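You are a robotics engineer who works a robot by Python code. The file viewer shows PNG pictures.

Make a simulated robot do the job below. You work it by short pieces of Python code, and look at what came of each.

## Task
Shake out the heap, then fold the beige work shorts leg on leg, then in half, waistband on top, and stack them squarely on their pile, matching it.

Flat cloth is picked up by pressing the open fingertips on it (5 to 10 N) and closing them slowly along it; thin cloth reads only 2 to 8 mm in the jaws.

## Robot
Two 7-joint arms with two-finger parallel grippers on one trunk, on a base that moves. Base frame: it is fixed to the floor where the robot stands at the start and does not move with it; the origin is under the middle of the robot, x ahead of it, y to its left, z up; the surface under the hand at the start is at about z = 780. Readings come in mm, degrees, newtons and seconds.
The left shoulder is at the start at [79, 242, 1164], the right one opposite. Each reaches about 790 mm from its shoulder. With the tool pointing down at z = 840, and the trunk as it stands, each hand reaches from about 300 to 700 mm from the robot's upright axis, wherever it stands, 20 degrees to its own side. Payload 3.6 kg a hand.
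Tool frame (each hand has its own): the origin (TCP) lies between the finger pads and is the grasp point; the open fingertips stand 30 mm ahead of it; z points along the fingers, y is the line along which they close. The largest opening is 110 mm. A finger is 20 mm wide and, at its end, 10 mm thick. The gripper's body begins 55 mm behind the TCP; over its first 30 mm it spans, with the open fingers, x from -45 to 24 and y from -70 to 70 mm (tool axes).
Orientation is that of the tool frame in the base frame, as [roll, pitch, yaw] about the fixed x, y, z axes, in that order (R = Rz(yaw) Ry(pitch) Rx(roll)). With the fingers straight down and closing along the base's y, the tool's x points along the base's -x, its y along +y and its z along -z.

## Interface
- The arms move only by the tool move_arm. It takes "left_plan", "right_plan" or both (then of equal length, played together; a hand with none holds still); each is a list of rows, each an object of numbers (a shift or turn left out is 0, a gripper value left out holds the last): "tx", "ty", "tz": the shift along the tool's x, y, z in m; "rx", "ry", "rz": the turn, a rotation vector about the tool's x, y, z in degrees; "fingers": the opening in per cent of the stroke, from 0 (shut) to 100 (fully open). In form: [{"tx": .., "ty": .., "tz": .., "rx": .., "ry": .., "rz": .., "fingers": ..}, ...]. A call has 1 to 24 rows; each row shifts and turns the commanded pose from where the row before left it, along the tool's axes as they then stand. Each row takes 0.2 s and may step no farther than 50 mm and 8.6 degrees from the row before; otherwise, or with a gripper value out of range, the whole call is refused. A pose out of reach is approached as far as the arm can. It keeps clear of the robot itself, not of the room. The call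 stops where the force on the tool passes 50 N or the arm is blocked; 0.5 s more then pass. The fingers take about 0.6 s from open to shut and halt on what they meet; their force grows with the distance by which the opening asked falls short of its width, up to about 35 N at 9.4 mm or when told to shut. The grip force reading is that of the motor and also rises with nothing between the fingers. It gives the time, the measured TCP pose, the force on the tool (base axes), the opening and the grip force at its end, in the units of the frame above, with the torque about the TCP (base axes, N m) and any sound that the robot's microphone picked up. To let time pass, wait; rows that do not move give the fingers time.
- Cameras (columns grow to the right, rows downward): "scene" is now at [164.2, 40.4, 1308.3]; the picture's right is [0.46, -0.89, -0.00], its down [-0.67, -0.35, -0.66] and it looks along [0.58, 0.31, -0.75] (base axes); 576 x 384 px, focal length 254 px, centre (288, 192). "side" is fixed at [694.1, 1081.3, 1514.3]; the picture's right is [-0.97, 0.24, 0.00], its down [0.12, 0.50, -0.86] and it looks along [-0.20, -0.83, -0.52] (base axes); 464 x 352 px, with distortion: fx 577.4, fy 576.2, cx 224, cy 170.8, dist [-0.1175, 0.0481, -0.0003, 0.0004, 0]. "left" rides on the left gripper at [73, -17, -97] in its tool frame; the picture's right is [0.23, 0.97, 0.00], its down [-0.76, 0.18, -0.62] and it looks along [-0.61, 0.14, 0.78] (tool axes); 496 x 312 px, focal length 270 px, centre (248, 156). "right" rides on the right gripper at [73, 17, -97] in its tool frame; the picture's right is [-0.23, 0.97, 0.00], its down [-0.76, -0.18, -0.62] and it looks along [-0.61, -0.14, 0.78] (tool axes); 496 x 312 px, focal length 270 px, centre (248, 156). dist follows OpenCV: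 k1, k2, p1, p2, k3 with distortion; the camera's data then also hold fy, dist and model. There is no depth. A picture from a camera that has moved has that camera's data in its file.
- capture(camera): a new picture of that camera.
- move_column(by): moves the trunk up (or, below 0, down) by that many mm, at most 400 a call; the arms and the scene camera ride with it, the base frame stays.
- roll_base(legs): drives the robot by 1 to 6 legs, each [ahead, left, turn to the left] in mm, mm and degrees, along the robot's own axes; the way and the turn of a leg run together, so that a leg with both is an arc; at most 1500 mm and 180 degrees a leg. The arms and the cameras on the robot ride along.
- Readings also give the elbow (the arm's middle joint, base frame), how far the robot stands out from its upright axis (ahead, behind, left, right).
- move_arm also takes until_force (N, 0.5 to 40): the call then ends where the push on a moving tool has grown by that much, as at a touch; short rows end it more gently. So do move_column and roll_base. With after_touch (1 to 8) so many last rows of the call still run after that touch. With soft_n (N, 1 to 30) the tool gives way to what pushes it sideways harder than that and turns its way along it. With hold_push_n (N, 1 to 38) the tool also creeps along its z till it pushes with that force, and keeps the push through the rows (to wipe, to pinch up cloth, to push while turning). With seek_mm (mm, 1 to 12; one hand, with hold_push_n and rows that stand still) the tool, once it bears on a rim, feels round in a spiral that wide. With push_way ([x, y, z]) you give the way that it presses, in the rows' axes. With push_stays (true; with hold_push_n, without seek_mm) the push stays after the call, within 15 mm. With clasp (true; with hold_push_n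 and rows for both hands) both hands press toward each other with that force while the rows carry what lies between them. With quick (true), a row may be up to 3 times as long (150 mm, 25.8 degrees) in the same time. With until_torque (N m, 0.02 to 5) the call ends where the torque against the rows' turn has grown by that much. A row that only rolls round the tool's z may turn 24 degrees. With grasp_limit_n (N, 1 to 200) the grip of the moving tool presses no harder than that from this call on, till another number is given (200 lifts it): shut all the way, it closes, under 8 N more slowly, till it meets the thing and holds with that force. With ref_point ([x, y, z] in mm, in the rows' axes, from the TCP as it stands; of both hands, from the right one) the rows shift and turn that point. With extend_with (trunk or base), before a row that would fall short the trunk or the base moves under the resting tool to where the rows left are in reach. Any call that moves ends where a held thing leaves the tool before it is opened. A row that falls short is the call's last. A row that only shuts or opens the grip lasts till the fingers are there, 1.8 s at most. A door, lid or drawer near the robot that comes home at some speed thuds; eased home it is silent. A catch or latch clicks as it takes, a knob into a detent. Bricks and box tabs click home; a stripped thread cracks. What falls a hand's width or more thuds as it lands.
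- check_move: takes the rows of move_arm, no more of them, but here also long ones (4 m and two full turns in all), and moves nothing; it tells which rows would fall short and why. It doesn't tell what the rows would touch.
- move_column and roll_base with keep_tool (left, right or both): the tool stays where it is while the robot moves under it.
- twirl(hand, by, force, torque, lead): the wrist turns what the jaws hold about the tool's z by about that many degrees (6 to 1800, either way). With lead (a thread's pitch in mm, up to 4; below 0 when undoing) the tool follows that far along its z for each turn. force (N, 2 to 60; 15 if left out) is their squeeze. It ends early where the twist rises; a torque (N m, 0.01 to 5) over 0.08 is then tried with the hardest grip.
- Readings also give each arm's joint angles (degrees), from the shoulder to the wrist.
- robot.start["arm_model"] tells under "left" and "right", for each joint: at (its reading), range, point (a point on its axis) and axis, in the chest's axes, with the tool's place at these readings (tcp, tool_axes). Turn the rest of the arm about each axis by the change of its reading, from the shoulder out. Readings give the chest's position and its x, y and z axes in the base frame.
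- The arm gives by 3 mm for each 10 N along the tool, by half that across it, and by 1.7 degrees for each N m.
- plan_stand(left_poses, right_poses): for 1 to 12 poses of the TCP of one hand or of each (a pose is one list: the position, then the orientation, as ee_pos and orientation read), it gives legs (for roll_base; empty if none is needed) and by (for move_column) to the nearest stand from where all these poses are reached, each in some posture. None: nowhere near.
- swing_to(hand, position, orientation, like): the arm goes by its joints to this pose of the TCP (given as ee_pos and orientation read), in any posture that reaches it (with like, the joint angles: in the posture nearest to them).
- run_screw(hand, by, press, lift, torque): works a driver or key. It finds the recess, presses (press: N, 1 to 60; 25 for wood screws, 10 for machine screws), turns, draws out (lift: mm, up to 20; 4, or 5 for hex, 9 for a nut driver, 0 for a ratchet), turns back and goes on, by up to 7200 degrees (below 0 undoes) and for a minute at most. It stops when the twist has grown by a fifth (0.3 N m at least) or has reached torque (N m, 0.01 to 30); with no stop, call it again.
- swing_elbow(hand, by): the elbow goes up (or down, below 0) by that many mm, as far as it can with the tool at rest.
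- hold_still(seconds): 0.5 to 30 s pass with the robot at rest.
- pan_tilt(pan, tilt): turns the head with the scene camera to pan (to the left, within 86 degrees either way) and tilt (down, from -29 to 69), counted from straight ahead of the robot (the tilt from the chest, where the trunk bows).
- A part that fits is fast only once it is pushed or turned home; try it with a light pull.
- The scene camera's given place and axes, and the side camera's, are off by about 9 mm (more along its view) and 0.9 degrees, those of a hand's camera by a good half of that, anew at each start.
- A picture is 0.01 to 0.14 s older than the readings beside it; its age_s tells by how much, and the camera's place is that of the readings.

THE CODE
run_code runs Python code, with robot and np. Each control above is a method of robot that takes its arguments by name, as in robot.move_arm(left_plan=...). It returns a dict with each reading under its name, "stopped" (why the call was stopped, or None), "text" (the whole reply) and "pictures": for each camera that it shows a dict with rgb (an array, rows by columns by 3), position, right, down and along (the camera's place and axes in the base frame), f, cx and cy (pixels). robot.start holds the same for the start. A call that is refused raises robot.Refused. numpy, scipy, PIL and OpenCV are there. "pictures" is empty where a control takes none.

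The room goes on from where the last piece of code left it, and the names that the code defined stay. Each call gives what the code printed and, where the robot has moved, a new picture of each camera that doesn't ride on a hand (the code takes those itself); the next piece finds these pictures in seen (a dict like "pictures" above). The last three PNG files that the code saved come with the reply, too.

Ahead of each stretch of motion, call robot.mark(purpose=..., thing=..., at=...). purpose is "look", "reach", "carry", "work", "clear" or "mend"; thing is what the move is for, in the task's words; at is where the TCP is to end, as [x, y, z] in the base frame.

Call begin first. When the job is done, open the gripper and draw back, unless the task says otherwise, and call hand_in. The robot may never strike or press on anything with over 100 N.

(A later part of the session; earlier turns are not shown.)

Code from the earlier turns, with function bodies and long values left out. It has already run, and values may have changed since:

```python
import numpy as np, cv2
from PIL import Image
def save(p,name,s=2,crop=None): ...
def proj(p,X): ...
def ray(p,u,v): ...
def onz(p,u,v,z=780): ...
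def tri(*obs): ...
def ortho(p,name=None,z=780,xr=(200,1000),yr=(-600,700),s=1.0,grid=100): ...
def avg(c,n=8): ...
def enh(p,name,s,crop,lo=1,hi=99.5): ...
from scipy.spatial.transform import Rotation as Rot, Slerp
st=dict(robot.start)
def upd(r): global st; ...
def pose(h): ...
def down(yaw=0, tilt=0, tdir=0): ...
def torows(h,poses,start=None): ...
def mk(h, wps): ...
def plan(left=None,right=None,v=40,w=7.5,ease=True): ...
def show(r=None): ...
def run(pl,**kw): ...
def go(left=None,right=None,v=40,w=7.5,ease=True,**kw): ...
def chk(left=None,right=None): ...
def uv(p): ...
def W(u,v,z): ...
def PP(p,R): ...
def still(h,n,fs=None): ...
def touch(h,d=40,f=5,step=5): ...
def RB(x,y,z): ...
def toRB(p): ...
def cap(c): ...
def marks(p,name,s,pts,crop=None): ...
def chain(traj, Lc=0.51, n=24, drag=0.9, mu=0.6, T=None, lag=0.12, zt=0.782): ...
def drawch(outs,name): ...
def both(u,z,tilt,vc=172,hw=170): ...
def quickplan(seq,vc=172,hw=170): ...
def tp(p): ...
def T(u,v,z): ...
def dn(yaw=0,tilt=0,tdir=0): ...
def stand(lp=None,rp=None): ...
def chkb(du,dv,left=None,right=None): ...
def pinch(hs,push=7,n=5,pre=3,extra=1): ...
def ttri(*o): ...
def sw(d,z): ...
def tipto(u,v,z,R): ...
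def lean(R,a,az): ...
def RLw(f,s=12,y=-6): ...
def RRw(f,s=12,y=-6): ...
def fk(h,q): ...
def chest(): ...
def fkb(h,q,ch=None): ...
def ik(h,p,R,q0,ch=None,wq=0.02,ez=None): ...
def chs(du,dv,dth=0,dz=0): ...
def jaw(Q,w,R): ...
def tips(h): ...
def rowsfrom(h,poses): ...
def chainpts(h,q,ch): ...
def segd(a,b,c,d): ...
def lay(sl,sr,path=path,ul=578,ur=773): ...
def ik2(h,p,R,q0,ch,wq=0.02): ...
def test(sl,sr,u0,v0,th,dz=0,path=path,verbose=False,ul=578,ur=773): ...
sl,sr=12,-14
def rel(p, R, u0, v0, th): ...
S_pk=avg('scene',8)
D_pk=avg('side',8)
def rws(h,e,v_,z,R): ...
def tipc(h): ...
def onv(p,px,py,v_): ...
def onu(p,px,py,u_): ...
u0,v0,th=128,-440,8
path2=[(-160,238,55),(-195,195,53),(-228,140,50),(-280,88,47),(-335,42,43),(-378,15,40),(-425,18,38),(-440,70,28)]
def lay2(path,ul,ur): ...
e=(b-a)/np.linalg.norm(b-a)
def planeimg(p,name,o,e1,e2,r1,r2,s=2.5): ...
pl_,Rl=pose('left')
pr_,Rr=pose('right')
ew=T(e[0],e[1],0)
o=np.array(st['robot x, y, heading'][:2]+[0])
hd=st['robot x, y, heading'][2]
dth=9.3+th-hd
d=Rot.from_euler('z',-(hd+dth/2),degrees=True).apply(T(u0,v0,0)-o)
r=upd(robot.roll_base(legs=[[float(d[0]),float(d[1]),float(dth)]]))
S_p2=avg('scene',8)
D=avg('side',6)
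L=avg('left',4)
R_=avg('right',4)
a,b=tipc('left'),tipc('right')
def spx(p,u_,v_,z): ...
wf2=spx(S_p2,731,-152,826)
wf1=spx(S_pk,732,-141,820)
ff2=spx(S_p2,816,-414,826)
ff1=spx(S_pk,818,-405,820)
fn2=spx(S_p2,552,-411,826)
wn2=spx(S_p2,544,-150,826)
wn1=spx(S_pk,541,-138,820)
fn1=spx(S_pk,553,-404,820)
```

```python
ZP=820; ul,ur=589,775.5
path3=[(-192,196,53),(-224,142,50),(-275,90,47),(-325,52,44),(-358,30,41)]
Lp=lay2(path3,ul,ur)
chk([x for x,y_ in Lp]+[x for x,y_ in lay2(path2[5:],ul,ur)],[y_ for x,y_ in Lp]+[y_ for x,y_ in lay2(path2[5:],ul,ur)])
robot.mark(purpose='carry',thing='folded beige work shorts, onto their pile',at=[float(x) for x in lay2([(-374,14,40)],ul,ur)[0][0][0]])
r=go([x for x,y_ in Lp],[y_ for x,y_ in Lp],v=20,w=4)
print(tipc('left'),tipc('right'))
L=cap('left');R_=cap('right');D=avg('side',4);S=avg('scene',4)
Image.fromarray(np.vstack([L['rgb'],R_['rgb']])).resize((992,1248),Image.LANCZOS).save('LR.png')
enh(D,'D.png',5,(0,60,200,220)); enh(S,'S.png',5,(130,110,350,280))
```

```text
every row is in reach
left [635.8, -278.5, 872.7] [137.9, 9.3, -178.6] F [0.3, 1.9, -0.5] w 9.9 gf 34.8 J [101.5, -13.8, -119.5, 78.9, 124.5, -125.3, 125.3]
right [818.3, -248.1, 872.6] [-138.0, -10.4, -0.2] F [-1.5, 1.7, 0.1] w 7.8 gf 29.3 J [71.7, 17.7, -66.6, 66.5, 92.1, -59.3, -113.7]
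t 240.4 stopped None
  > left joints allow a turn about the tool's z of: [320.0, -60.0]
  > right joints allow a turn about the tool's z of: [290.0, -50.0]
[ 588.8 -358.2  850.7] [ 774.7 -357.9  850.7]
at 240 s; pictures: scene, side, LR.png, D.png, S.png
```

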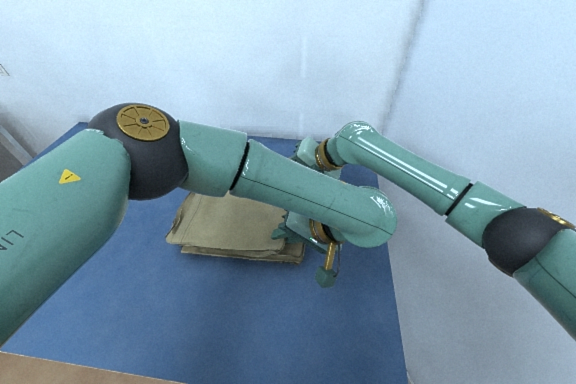

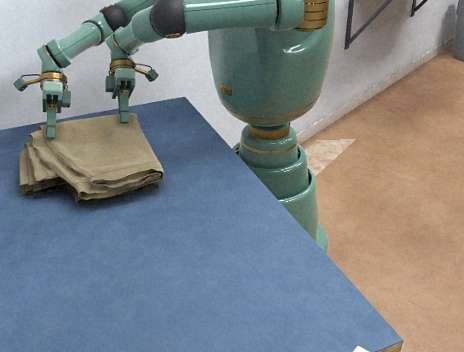

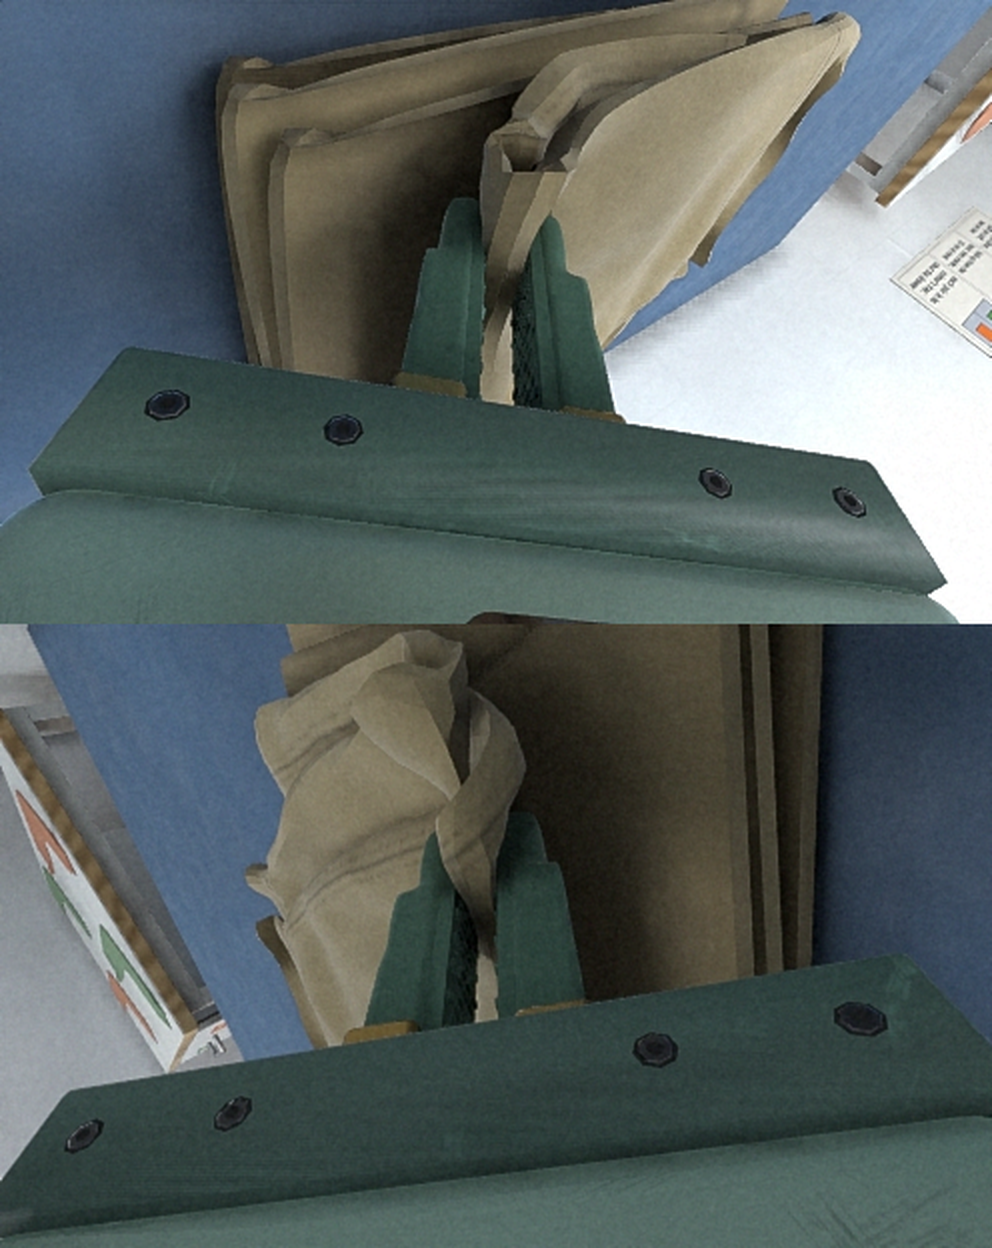

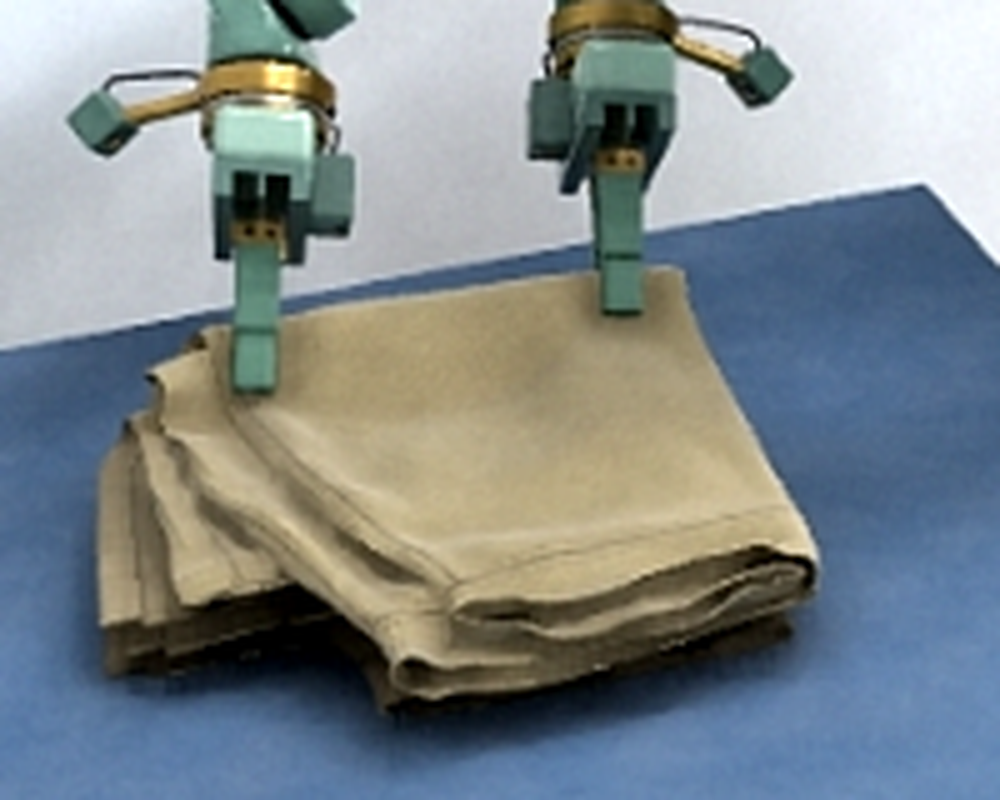

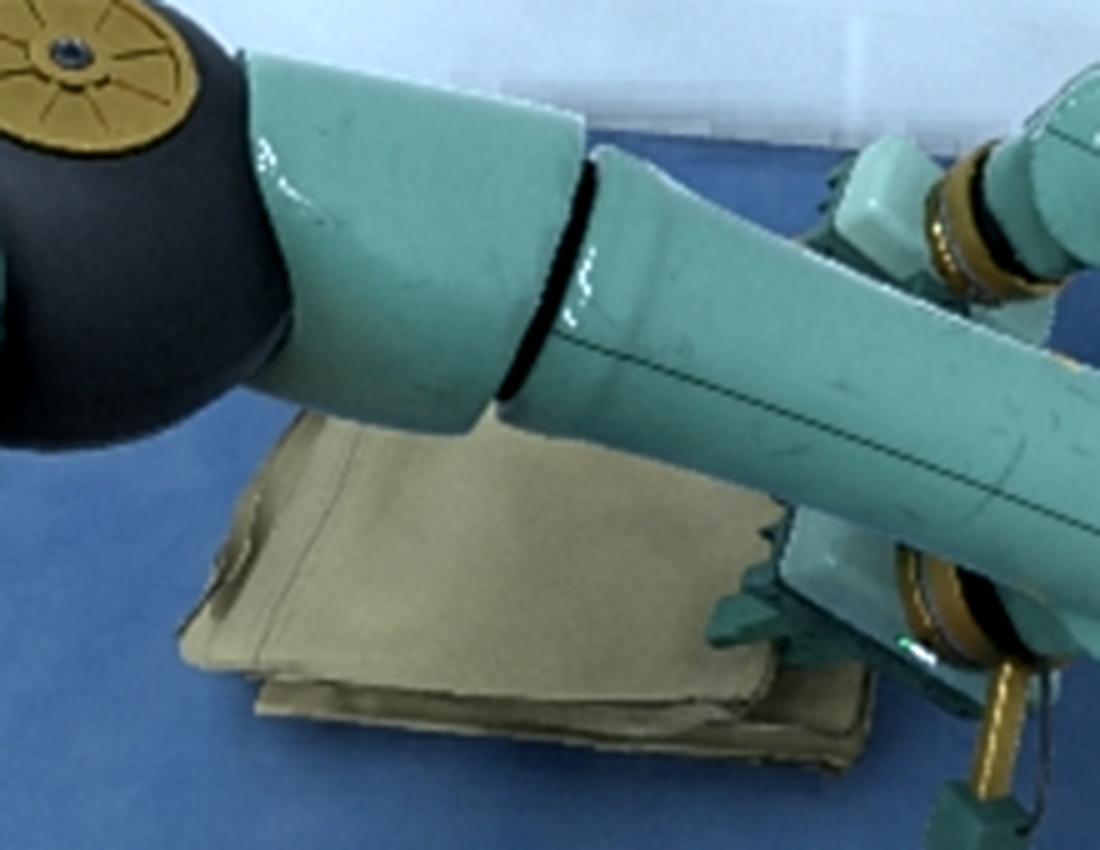

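```python
ortho(tp(S),'o1.png',z=828,xr=(500,760),yr=(-450,-70),s=2.6,grid=50)
ortho(tp(D),'o2.png',z=832,xr=(500,900),yr=(-470,-60),s=2.4,grid=50)
for z in (812,820):
    print(z,'L pile fold corner',uv(onz(L,276/2,145/2,z)).round(),uv(onz(L,283/2,360/2,z)).round(),'R pile fold edge',uv(onz(R_,742/2,10/2,z)).round(),uv(onz(R_,752/2,340/2,z)).round())
```

```text
812 L pile fold corner [ 576. -399.  812.] [ 666. -405.  812.] R pile fold edge [ 814. -409.  812.] [ 731. -408.  812.]
820 L pile fold corner [ 570. -403.  820.] [ 653. -408.  820.] R pile fold edge [ 814. -413.  820.] [ 736. -412.  820.]
at 240 s; pictures: o1.png, o2.png
```

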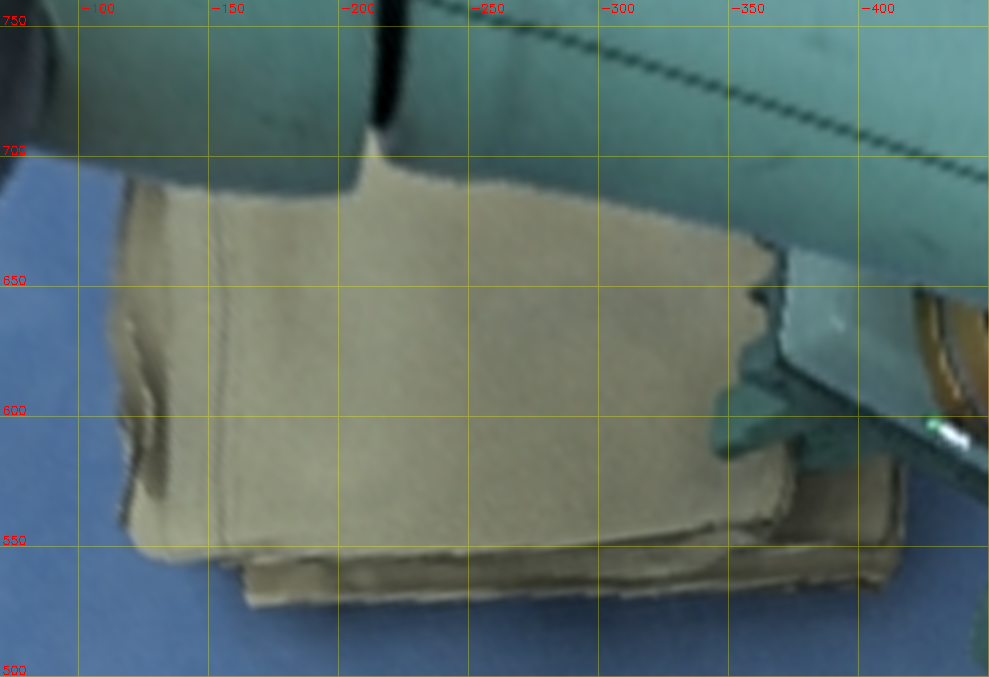

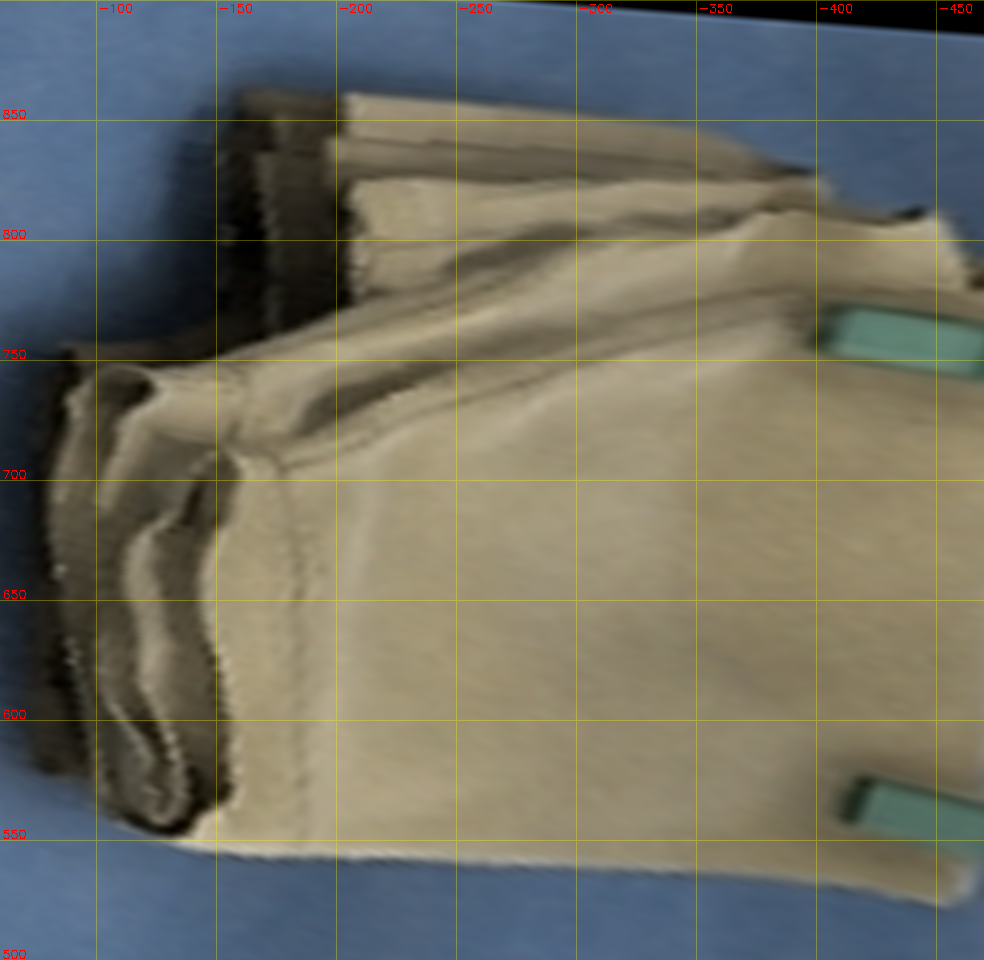

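```python
ul,ur=599,785.5
Lp=lay2([(-372,22,41),(-382,15,41)],ul,ur)
Lp[0]=lay2([(-371,22,41)],ul-3,ur-3)[0]
def relp(vlow,hlow,w_,f_,ul,ur):
    c,s_=np.cos(np.radians(f_)),np.sin(np.radians(f_)); x,y_=lay2([(vlow+w_/2*c,hlow+w_/2*s_,f_)],ul,ur)[0]
    return x+(w_,),y_+(w_,)
rel_=[relp(*q,ul,ur) for q in((-389,12,24,41),(-398,12,40,41),(-414,13,48,40),(-434,18,50,37),(-448,50,50,30),(-440,110,50,20))]
chk([x for x,y_ in Lp]+[x for x,y_ in rel_],[y_ for x,y_ in Lp]+[y_ for x,y_ in rel_])
r=go([x for x,y_ in Lp],[y_ for x,y_ in Lp],v=9,w=4)
print(tipc('left'),tipc('right'))
L=cap('left');R_=cap('right');D=avg('side',4);S=avg('scene',4)
Image.fromarray(np.vstack([L['rgb'],R_['rgb']])).resize((992,1248),Image.LANCZOS).save('LR.png')
enh(D,'D.png',5,(0,60,200,220)); ortho(tp(S),'o1.png',z=828,xr=(500,760),yr=(-450,-70),s=2.6,grid=50);
```

```text
every row is in reach
left [649.4, -298.6, 859.1] [137.9, 9.0, -178.6] F [-2.1, 3.2, 6.5] w 10.1 gf 34.5 J [96.2, -17.8, -117.8, 68.9, 122.2, -127.9, 122.3]
right [830.9, -267.8, 861.1] [-137.2, -10.7, 0.0] F [-2.1, 5.5, 6.6] w 8.4 gf 31.3 J [70.1, 19.1, -64.6, 64.2, 94.8, -58.5, -120.4]
t 241.9 stopped None
  > left joints allow a turn about the tool's z of: [310.0, -60.0]
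  > right joints allow a turn about the tool's z of: [330.0, -50.0]
[ 598.8 -380.2  837.1] [ 784.  -379.1  839.5]
at 243 s; pictures: scene, side, LR.png, D.png, o1.png
```

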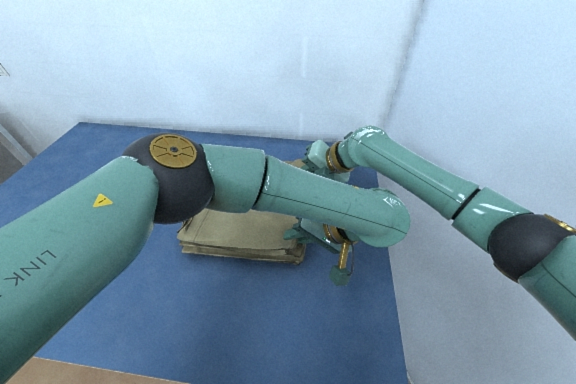

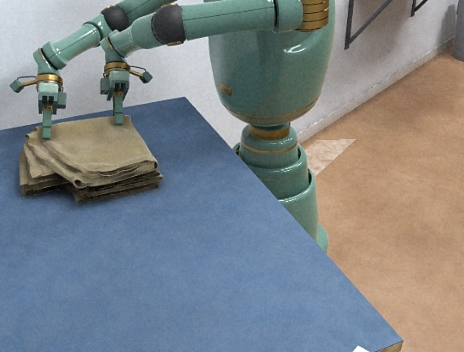

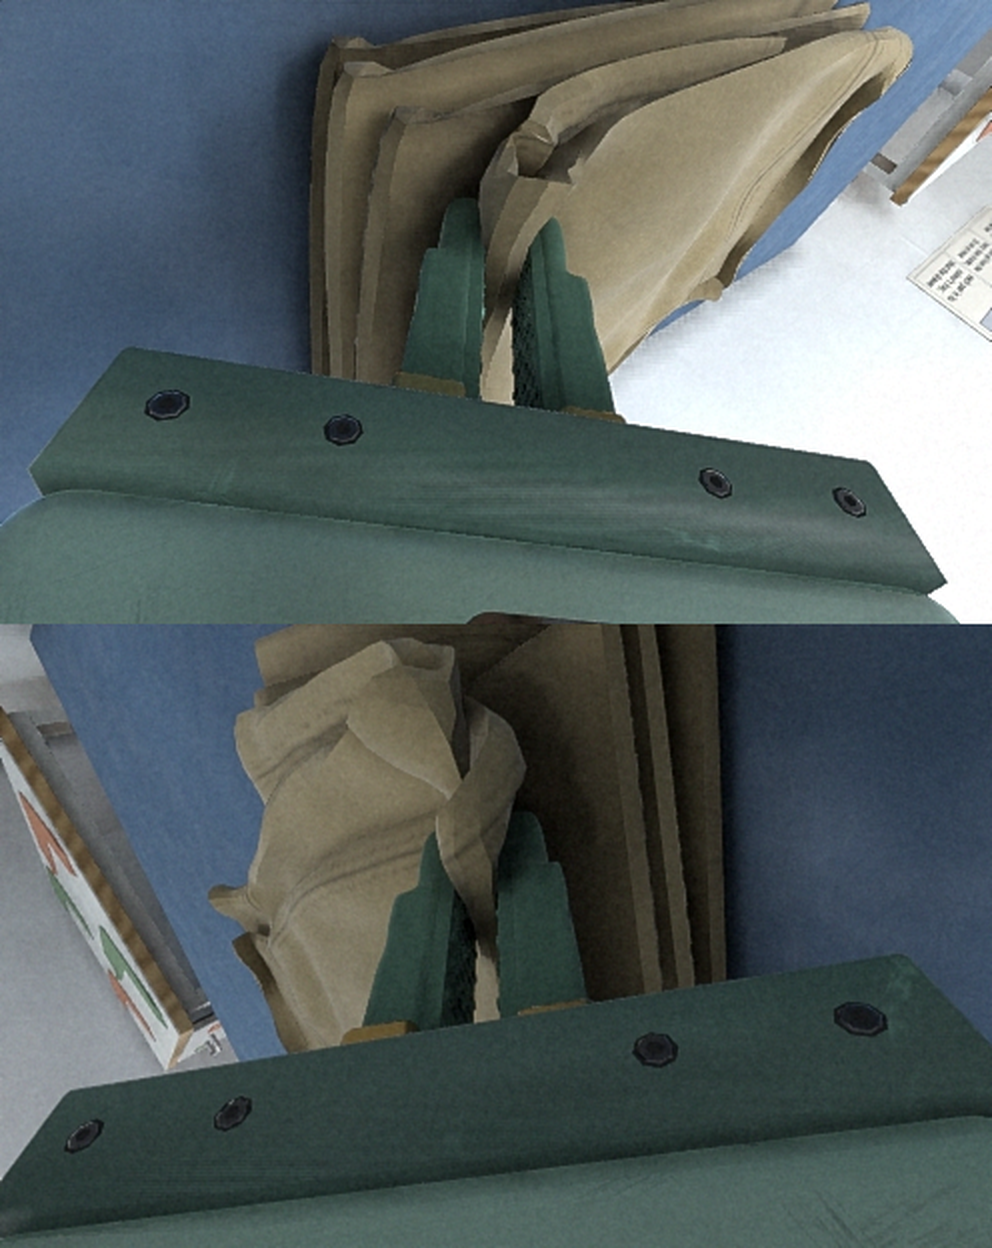

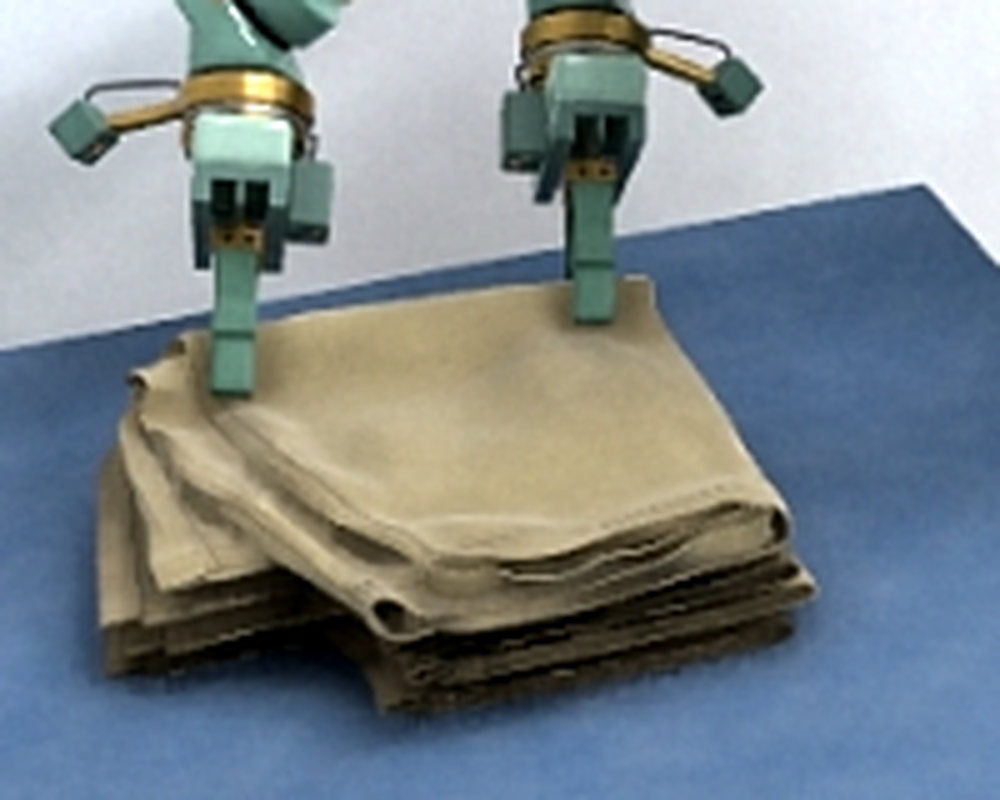

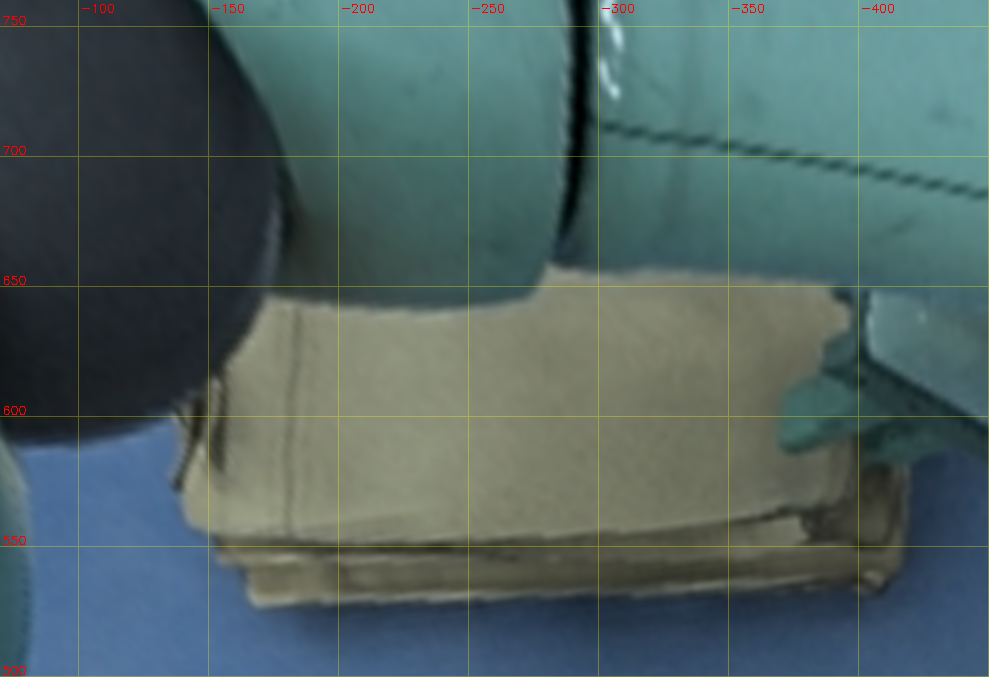

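```python
def relp2(vlow,hlow,w_,f_):
    x,_=relp(vlow,hlow,w_,f_,ul,ur); _,y_=relp(vlow,hlow+2,w_,f_,ul,ur); return x,y_
rel_=[relp2(*q) for q in((-386,17,18,41),(-391,17.5,30,41),(-400,18,42,41),(-416,18,48,40),(-436,21,50,37),(-448,55,50,30),(-440,115,50,20))]
robot.mark(purpose='clear',thing='folded beige work shorts on their pile',at=[float(x) for x in rel_[-1][0][0]])
pl={'left_plan':rowsfrom('left',[x for x,y_ in rel_[:5]]),'right_plan':rowsfrom('right',[y_ for x,y_ in rel_[:5]])}
r=upd(robot.move_arm(**pl)); show(r)
L=cap('left');R_=cap('right');D=avg('side',4)
Image.fromarray(np.vstack([L['rgb'],R_['rgb']])).resize((992,1248),Image.LANCZOS).save('LR.png')
enh(D,'D.png',5,(0,60,200,220))
```

```text
left [655.1, -333.7, 878.3] [143.3, 9.3, -178.0] F [-0.8, 0.6, -0.2] w 51.0 gf 0.1 J [97.9, -20.1, -113.6, 67.0, 123.0, -126.0, 120.5]
right [840.2, -304.3, 877.6] [-143.3, -11.0, 0.9] F [-0.3, 0.7, 0.1] w 50.6 gf 0.1 J [73.2, 23.6, -66.0, 68.5, 95.7, -66.2, -114.6]
t 245.4 stopped None
  > left joints allow a turn about the tool's z of: [310.0, -50.0]
  > right joints allow a turn about the tool's z of: [290.0, -50.0]
at 245 s; pictures: scene, side, LR.png, D.png
```

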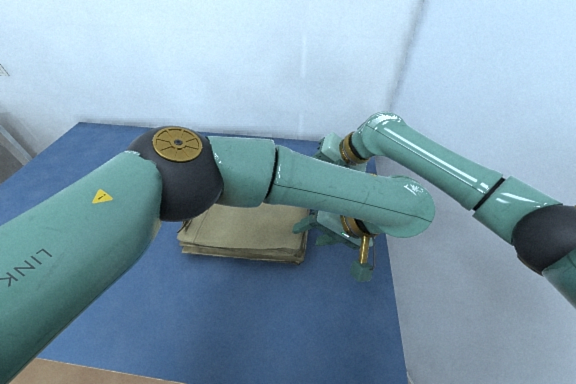

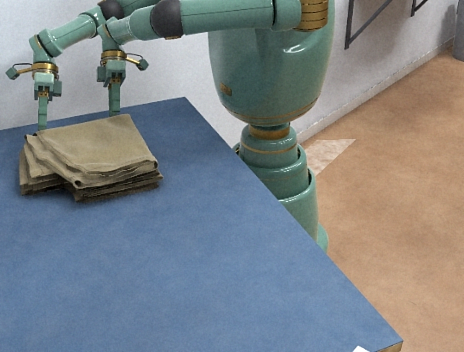

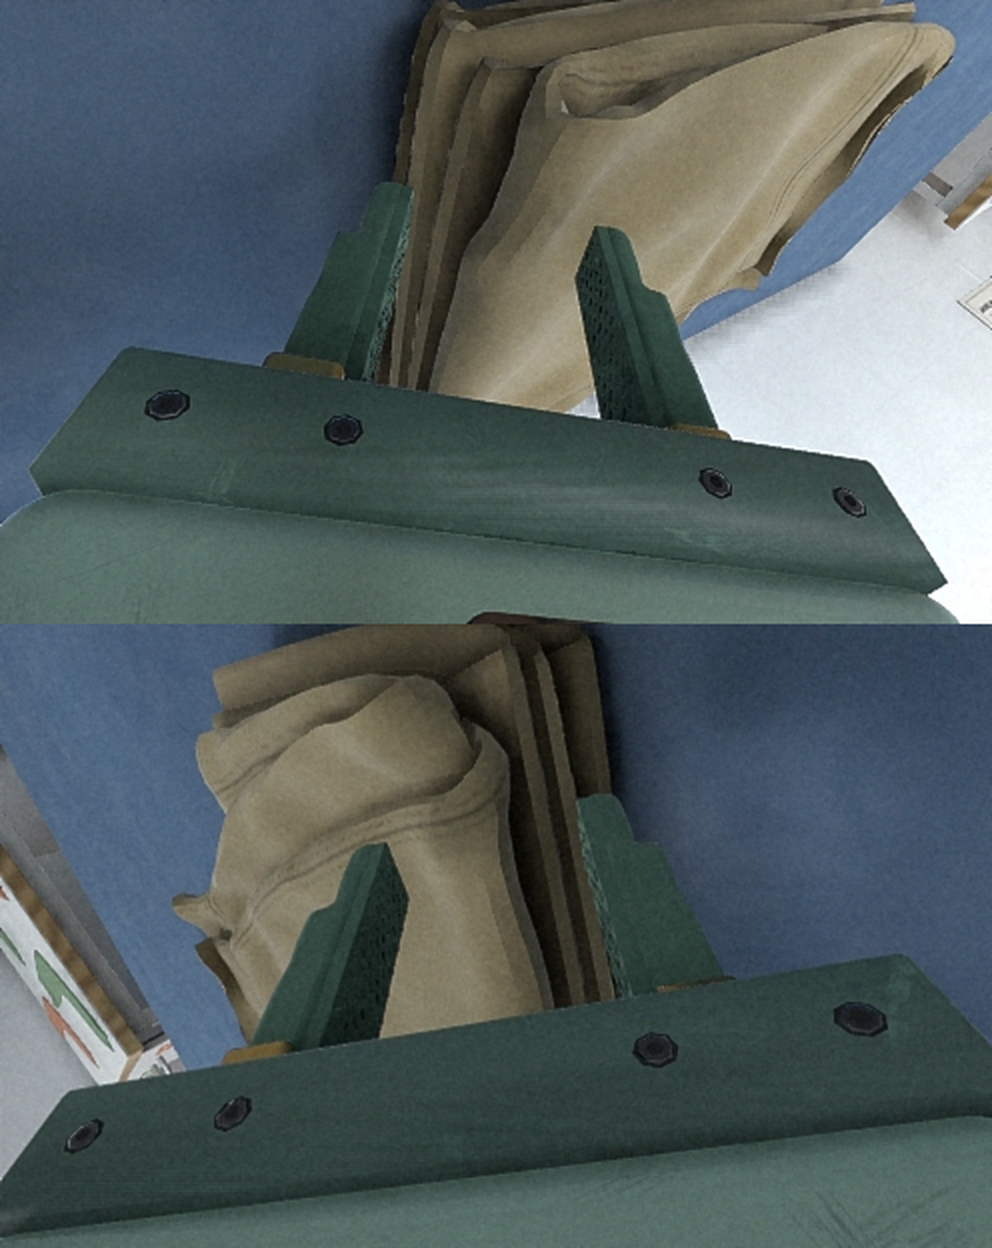

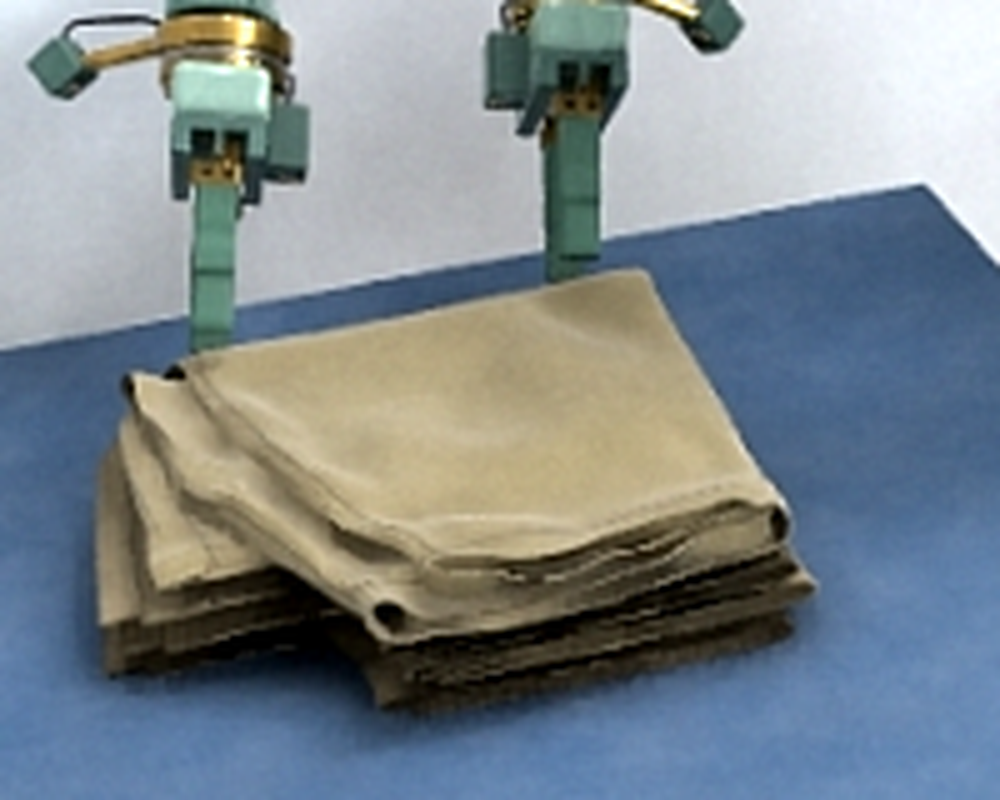

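```python
lw=[tipto(596,-428,905,RLw(30,sl,88))+(55,),tipto(565,-370,975,RLw(20,sl,70))+(62,),tipto(510,-220,1000,RLw(12,10,40))+(70,),tipto(480,-60,990,RLw(10,8,15))+(75,)]
rw=[tipto(782,-432,905,RRw(30,sr,88))+(55,),tipto(745,-455,965,RRw(20,-10,75))+(62,),tipto(660,-520,990,RRw(12,-4,45))+(70,),tipto(590,-570,985,RRw(10,2,20))+(75,)]
chk(lw,rw)
robot.mark(purpose='clear',thing='folded beige work shorts on their pile',at=[float(x) for x in lw[-1][0]])
r=go(lw,rw,v=38,w=7)
print(uv(np.array(st['left_elbow'])),uv(np.array(st['right_elbow'])))
S=avg('scene',8);D=avg('side',8)
enh(S,'S.png',6,(150,130,340,280)); enh(D,'D.png',6,(0,90,190,220))
ortho(tp(S),'o1.png',z=826,xr=(500,900),yr=(-470,-90),s=2.5,grid=50);
```

```text
every row is in reach
left [502.2, -61.5, 1027.4] [168.9, 9.1, 125.7] F [-0.3, -0.1, -0.1] w 73.1 gf 0.0 J [87.0, 66.2, -62.7, 135.8, 125.6, -116.4, 36.0]
right [699.2, -438.5, 1018.4] [-168.1, -1.1, -47.5] F [-0.3, 0.5, 0.4] w 72.7 gf 0.0 J [106.2, 45.3, -88.4, 116.1, 119.9, -103.7, -12.0]
t 248.6 stopped stopped in row 14 (right hand): the arm was blocked (forearm on something outside); the commanded pose is now the measured one
  > left joints allow a turn about the tool's z of: [240.0, -140.0]
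  > right joints allow a turn about the tool's z of: [210.0, -190.0]
  > the right forearm leant on something, up to 22 N
  > stops so far: 1
  > stopped in row 14 (right hand): the arm was blocked (forearm on something outside); the commanded pose is now the measured one
[ 281.7   98.8 1136. ] [ 499.8 -840.8 1184. ]
at 249 s; pictures: scene, side, S.png, D.png, o1.png
```

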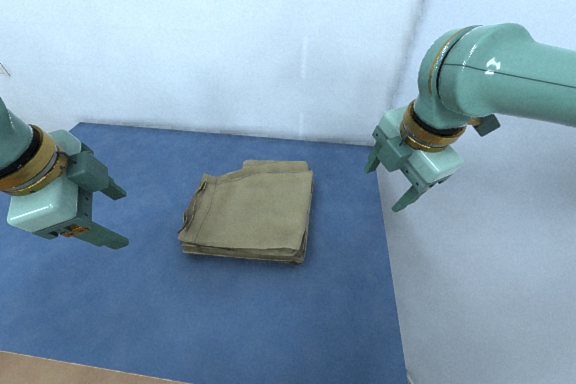

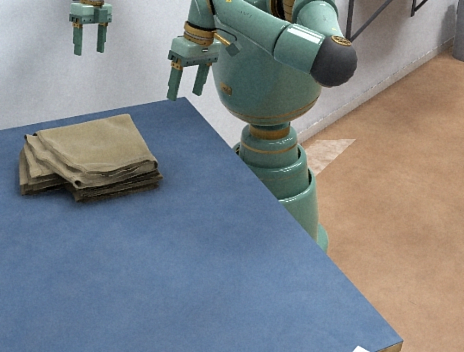

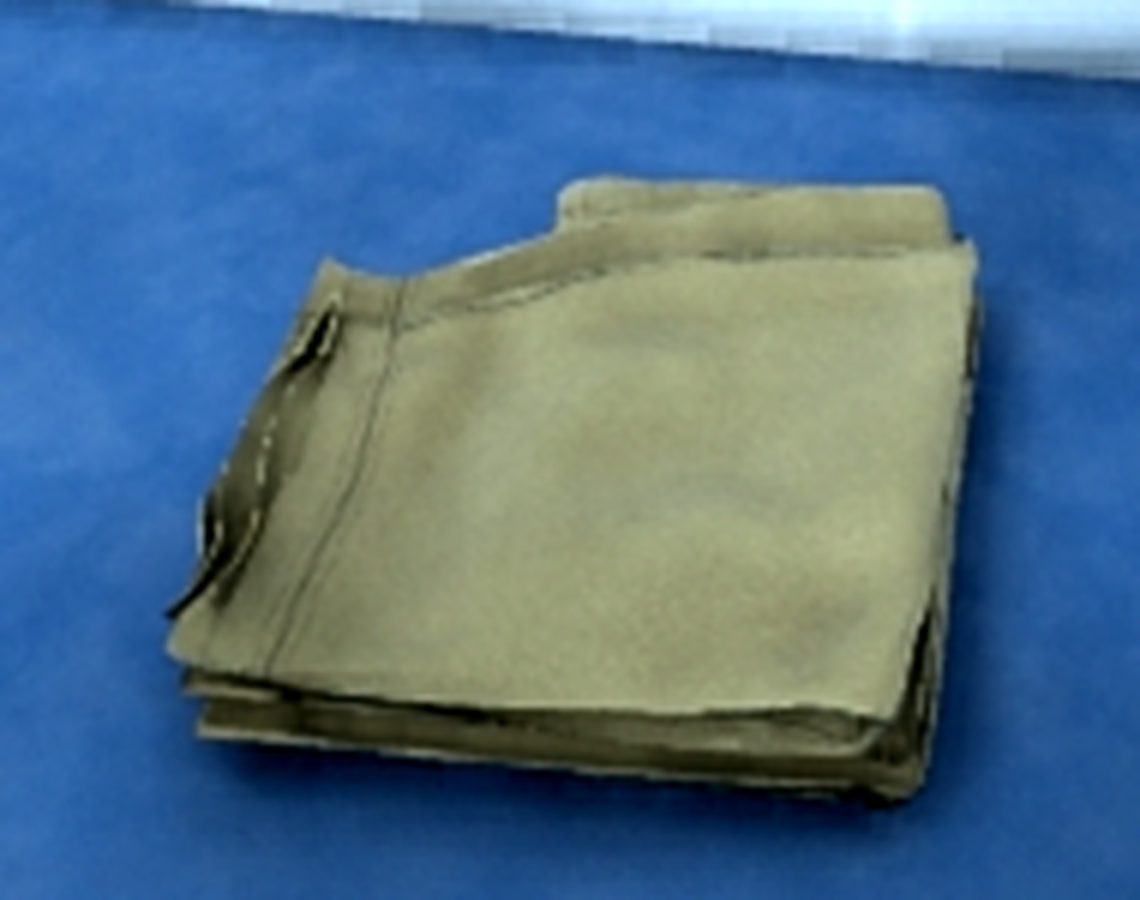

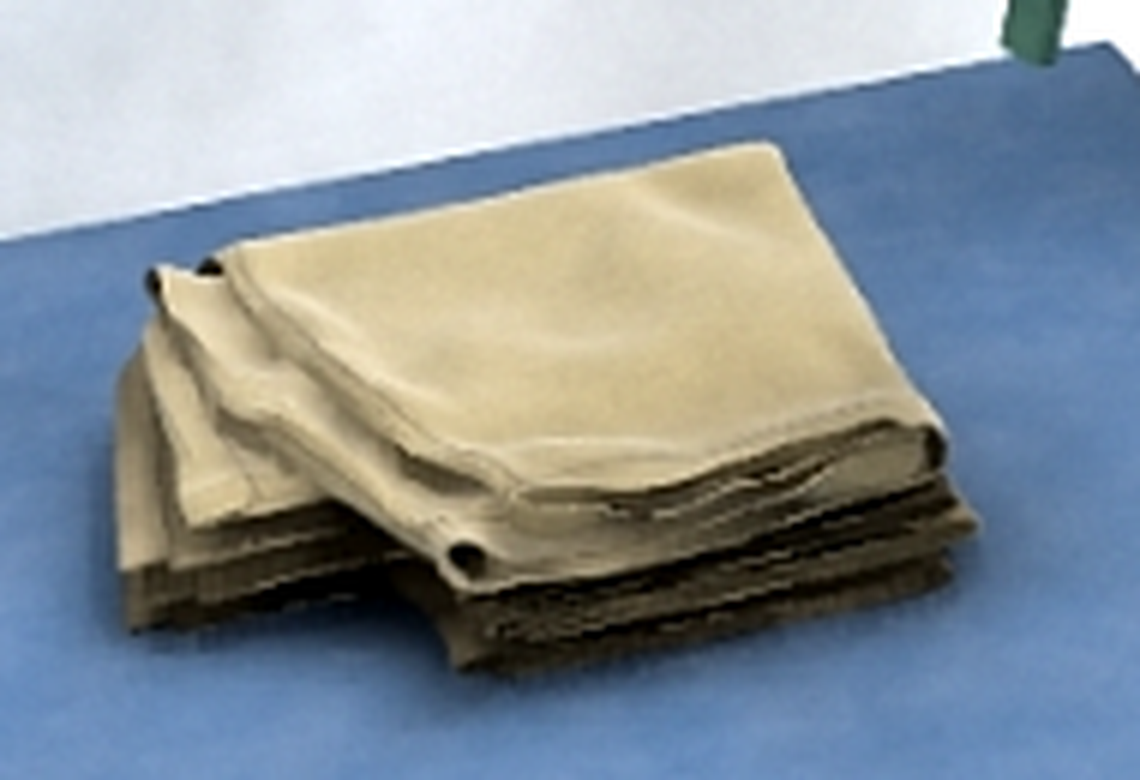

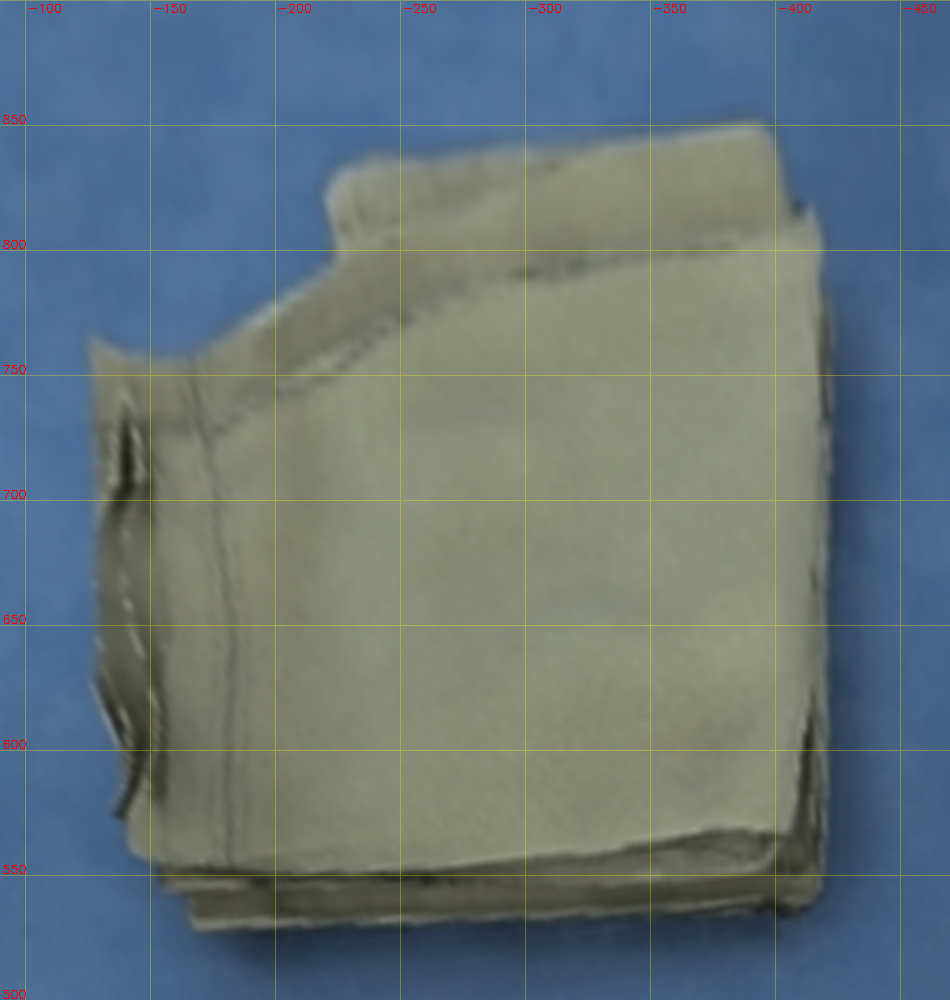

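```python
robot.mark(purpose='mend',thing='right elbow, away from the wall',at=st['right_ee_pos'])
r=upd(robot.swing_elbow(hand='right',by=-150)); show(r); print(uv(np.array(st['right_elbow'])))
S=avg('scene',8);D=avg('side',8)
sp=lambda x,y:(S,150+x/6,130+y/6); dp=lambda x,y:(D,x/6,90+y/6)
for nm,s_,d_ in(('inner waist',(328,260),(450,548)),('outer waist',(338,298),(510,492)),('inner fold',(935,187),(150,272)),('outer fold',(972,243),(200,268)),('hem',(560,195),(183,525)),('near waist',(168,650),(940,440)),('near fold',(893,718),(775,145))):
    print(nm,ttri(sp(*s_),dp(*d_)))
print('pile: waist far',ttri((S_p2,*wf2),(D_pk,*spx(D_pk,745,-153,820))),'waist near',ttri((S_p2,*wn2),(D_pk,*spx(D_pk,552,-153,820))),'fold near',ttri((S_p2,*fn2),(D_pk,*spx(D_pk,552,-432,820))),'fold far',ttri((S_p2,*ff2),(D_pk,*spx(D_pk,826,-428,820))))
R_=avg('right',4); L=avg('left',4)
Image.fromarray(np.vstack([L['rgb'],R_['rgb']])).resize((992,1248),Image.LANCZOS).save('LR.png')
```

```text
left [502.2, -62.0, 1027.7] [168.9, 9.2, 125.7] F [-0.9, -0.1, 0.1] w 73.1 gf 0.0 J [87.1, 66.2, -62.7, 135.8, 125.7, -116.5, 36.0]
right [698.7, -439.3, 1018.6] [-167.9, -0.8, -47.4] F [-0.1, 0.5, 0.6] w 72.7 gf 0.1 J [71.4, 33.7, -44.8, 116.3, 136.2, -156.6, 16.4]
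t 250.2 stopped None
  > stops so far: 1
[ 503.1 -794.5 1046. ]
inner waist (array([ 744.4, -143. ,  846.7]), array([1.9, 1.9]))
outer waist (array([ 717. , -159.8,  854.2]), array([3., 3.]))
inner fold (array([ 822.3, -399.1,  852.1]), array([2.6, 2.6]))
outer fold (array([ 801.1, -418.2,  840.2]), array([2.8, 2.8]))
hem (array([ 829.2, -223.9,  826.7]), array([7.8, 7.8]))
near waist (array([ 553.1, -154.7,  842.1]), array([3.1, 3.1]))
near fold (array([ 551.4, -408.4,  855.5]), array([1.2, 1.2]))
pile: waist far (array([ 741.9, -148.9,  819.5]), array([4.2, 4.2])) waist near (array([ 549.8, -148.3,  821.3]), array([3.4, 3.4])) fold near (array([ 553.8, -412.2,  828.2]), array([2.8, 2.8])) fold far (array([ 823.9, -415.3,  823.3]), array([3.6, 3.6]))
at 250 s; pictures: scene, side, LR.png
```

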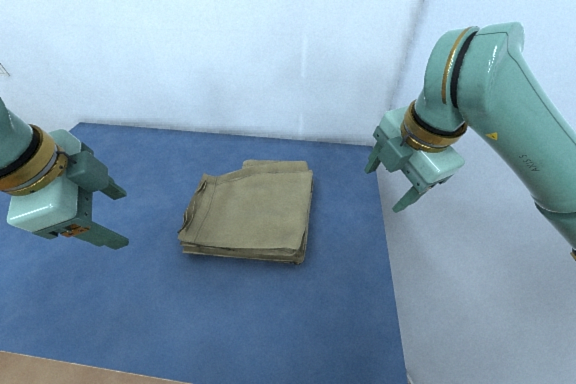

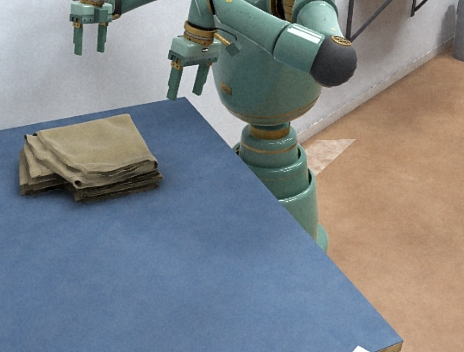

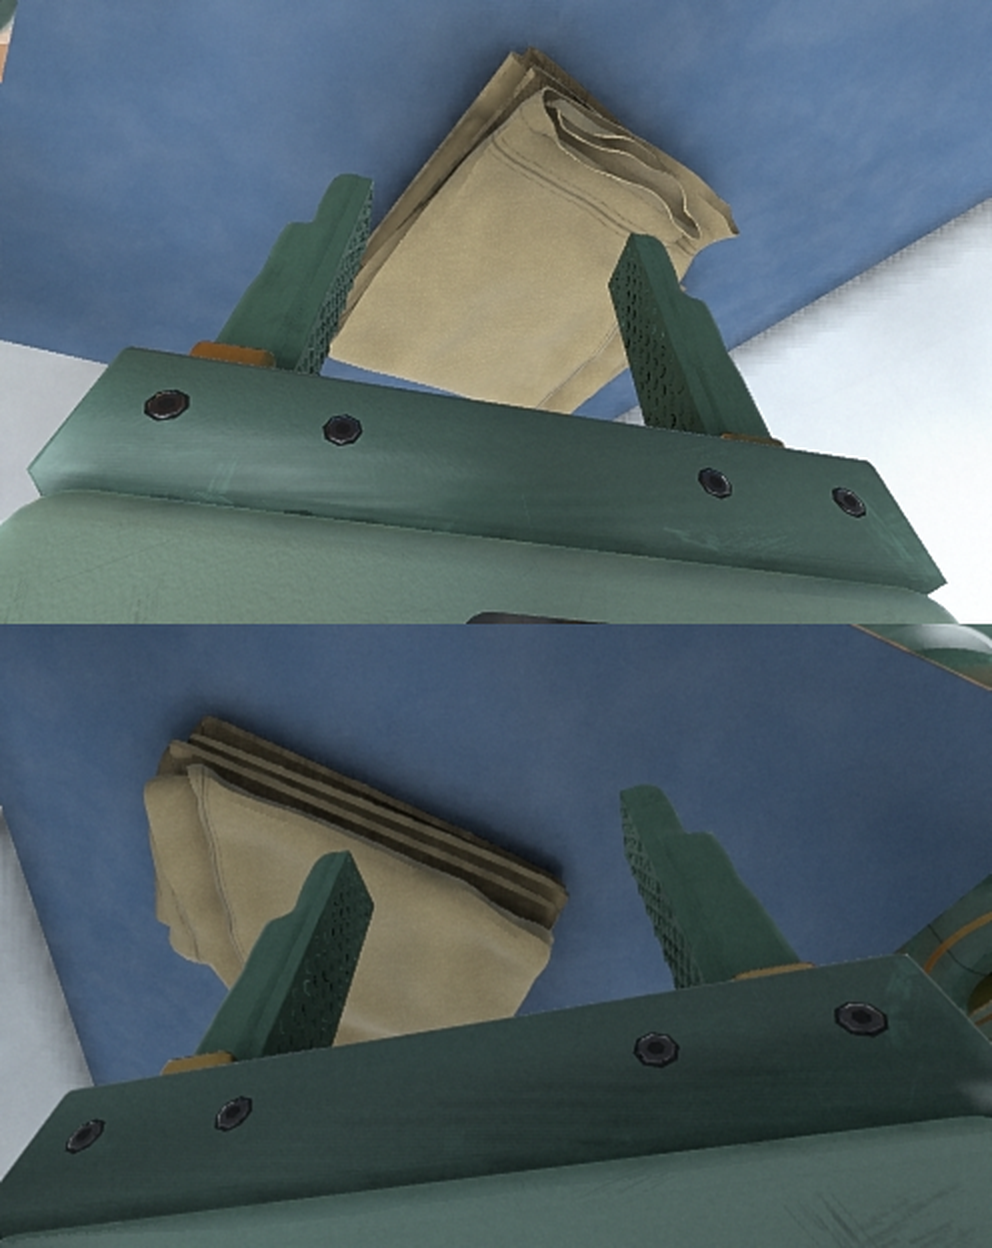

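Request:
hand_in()

```text
Handed in.
```

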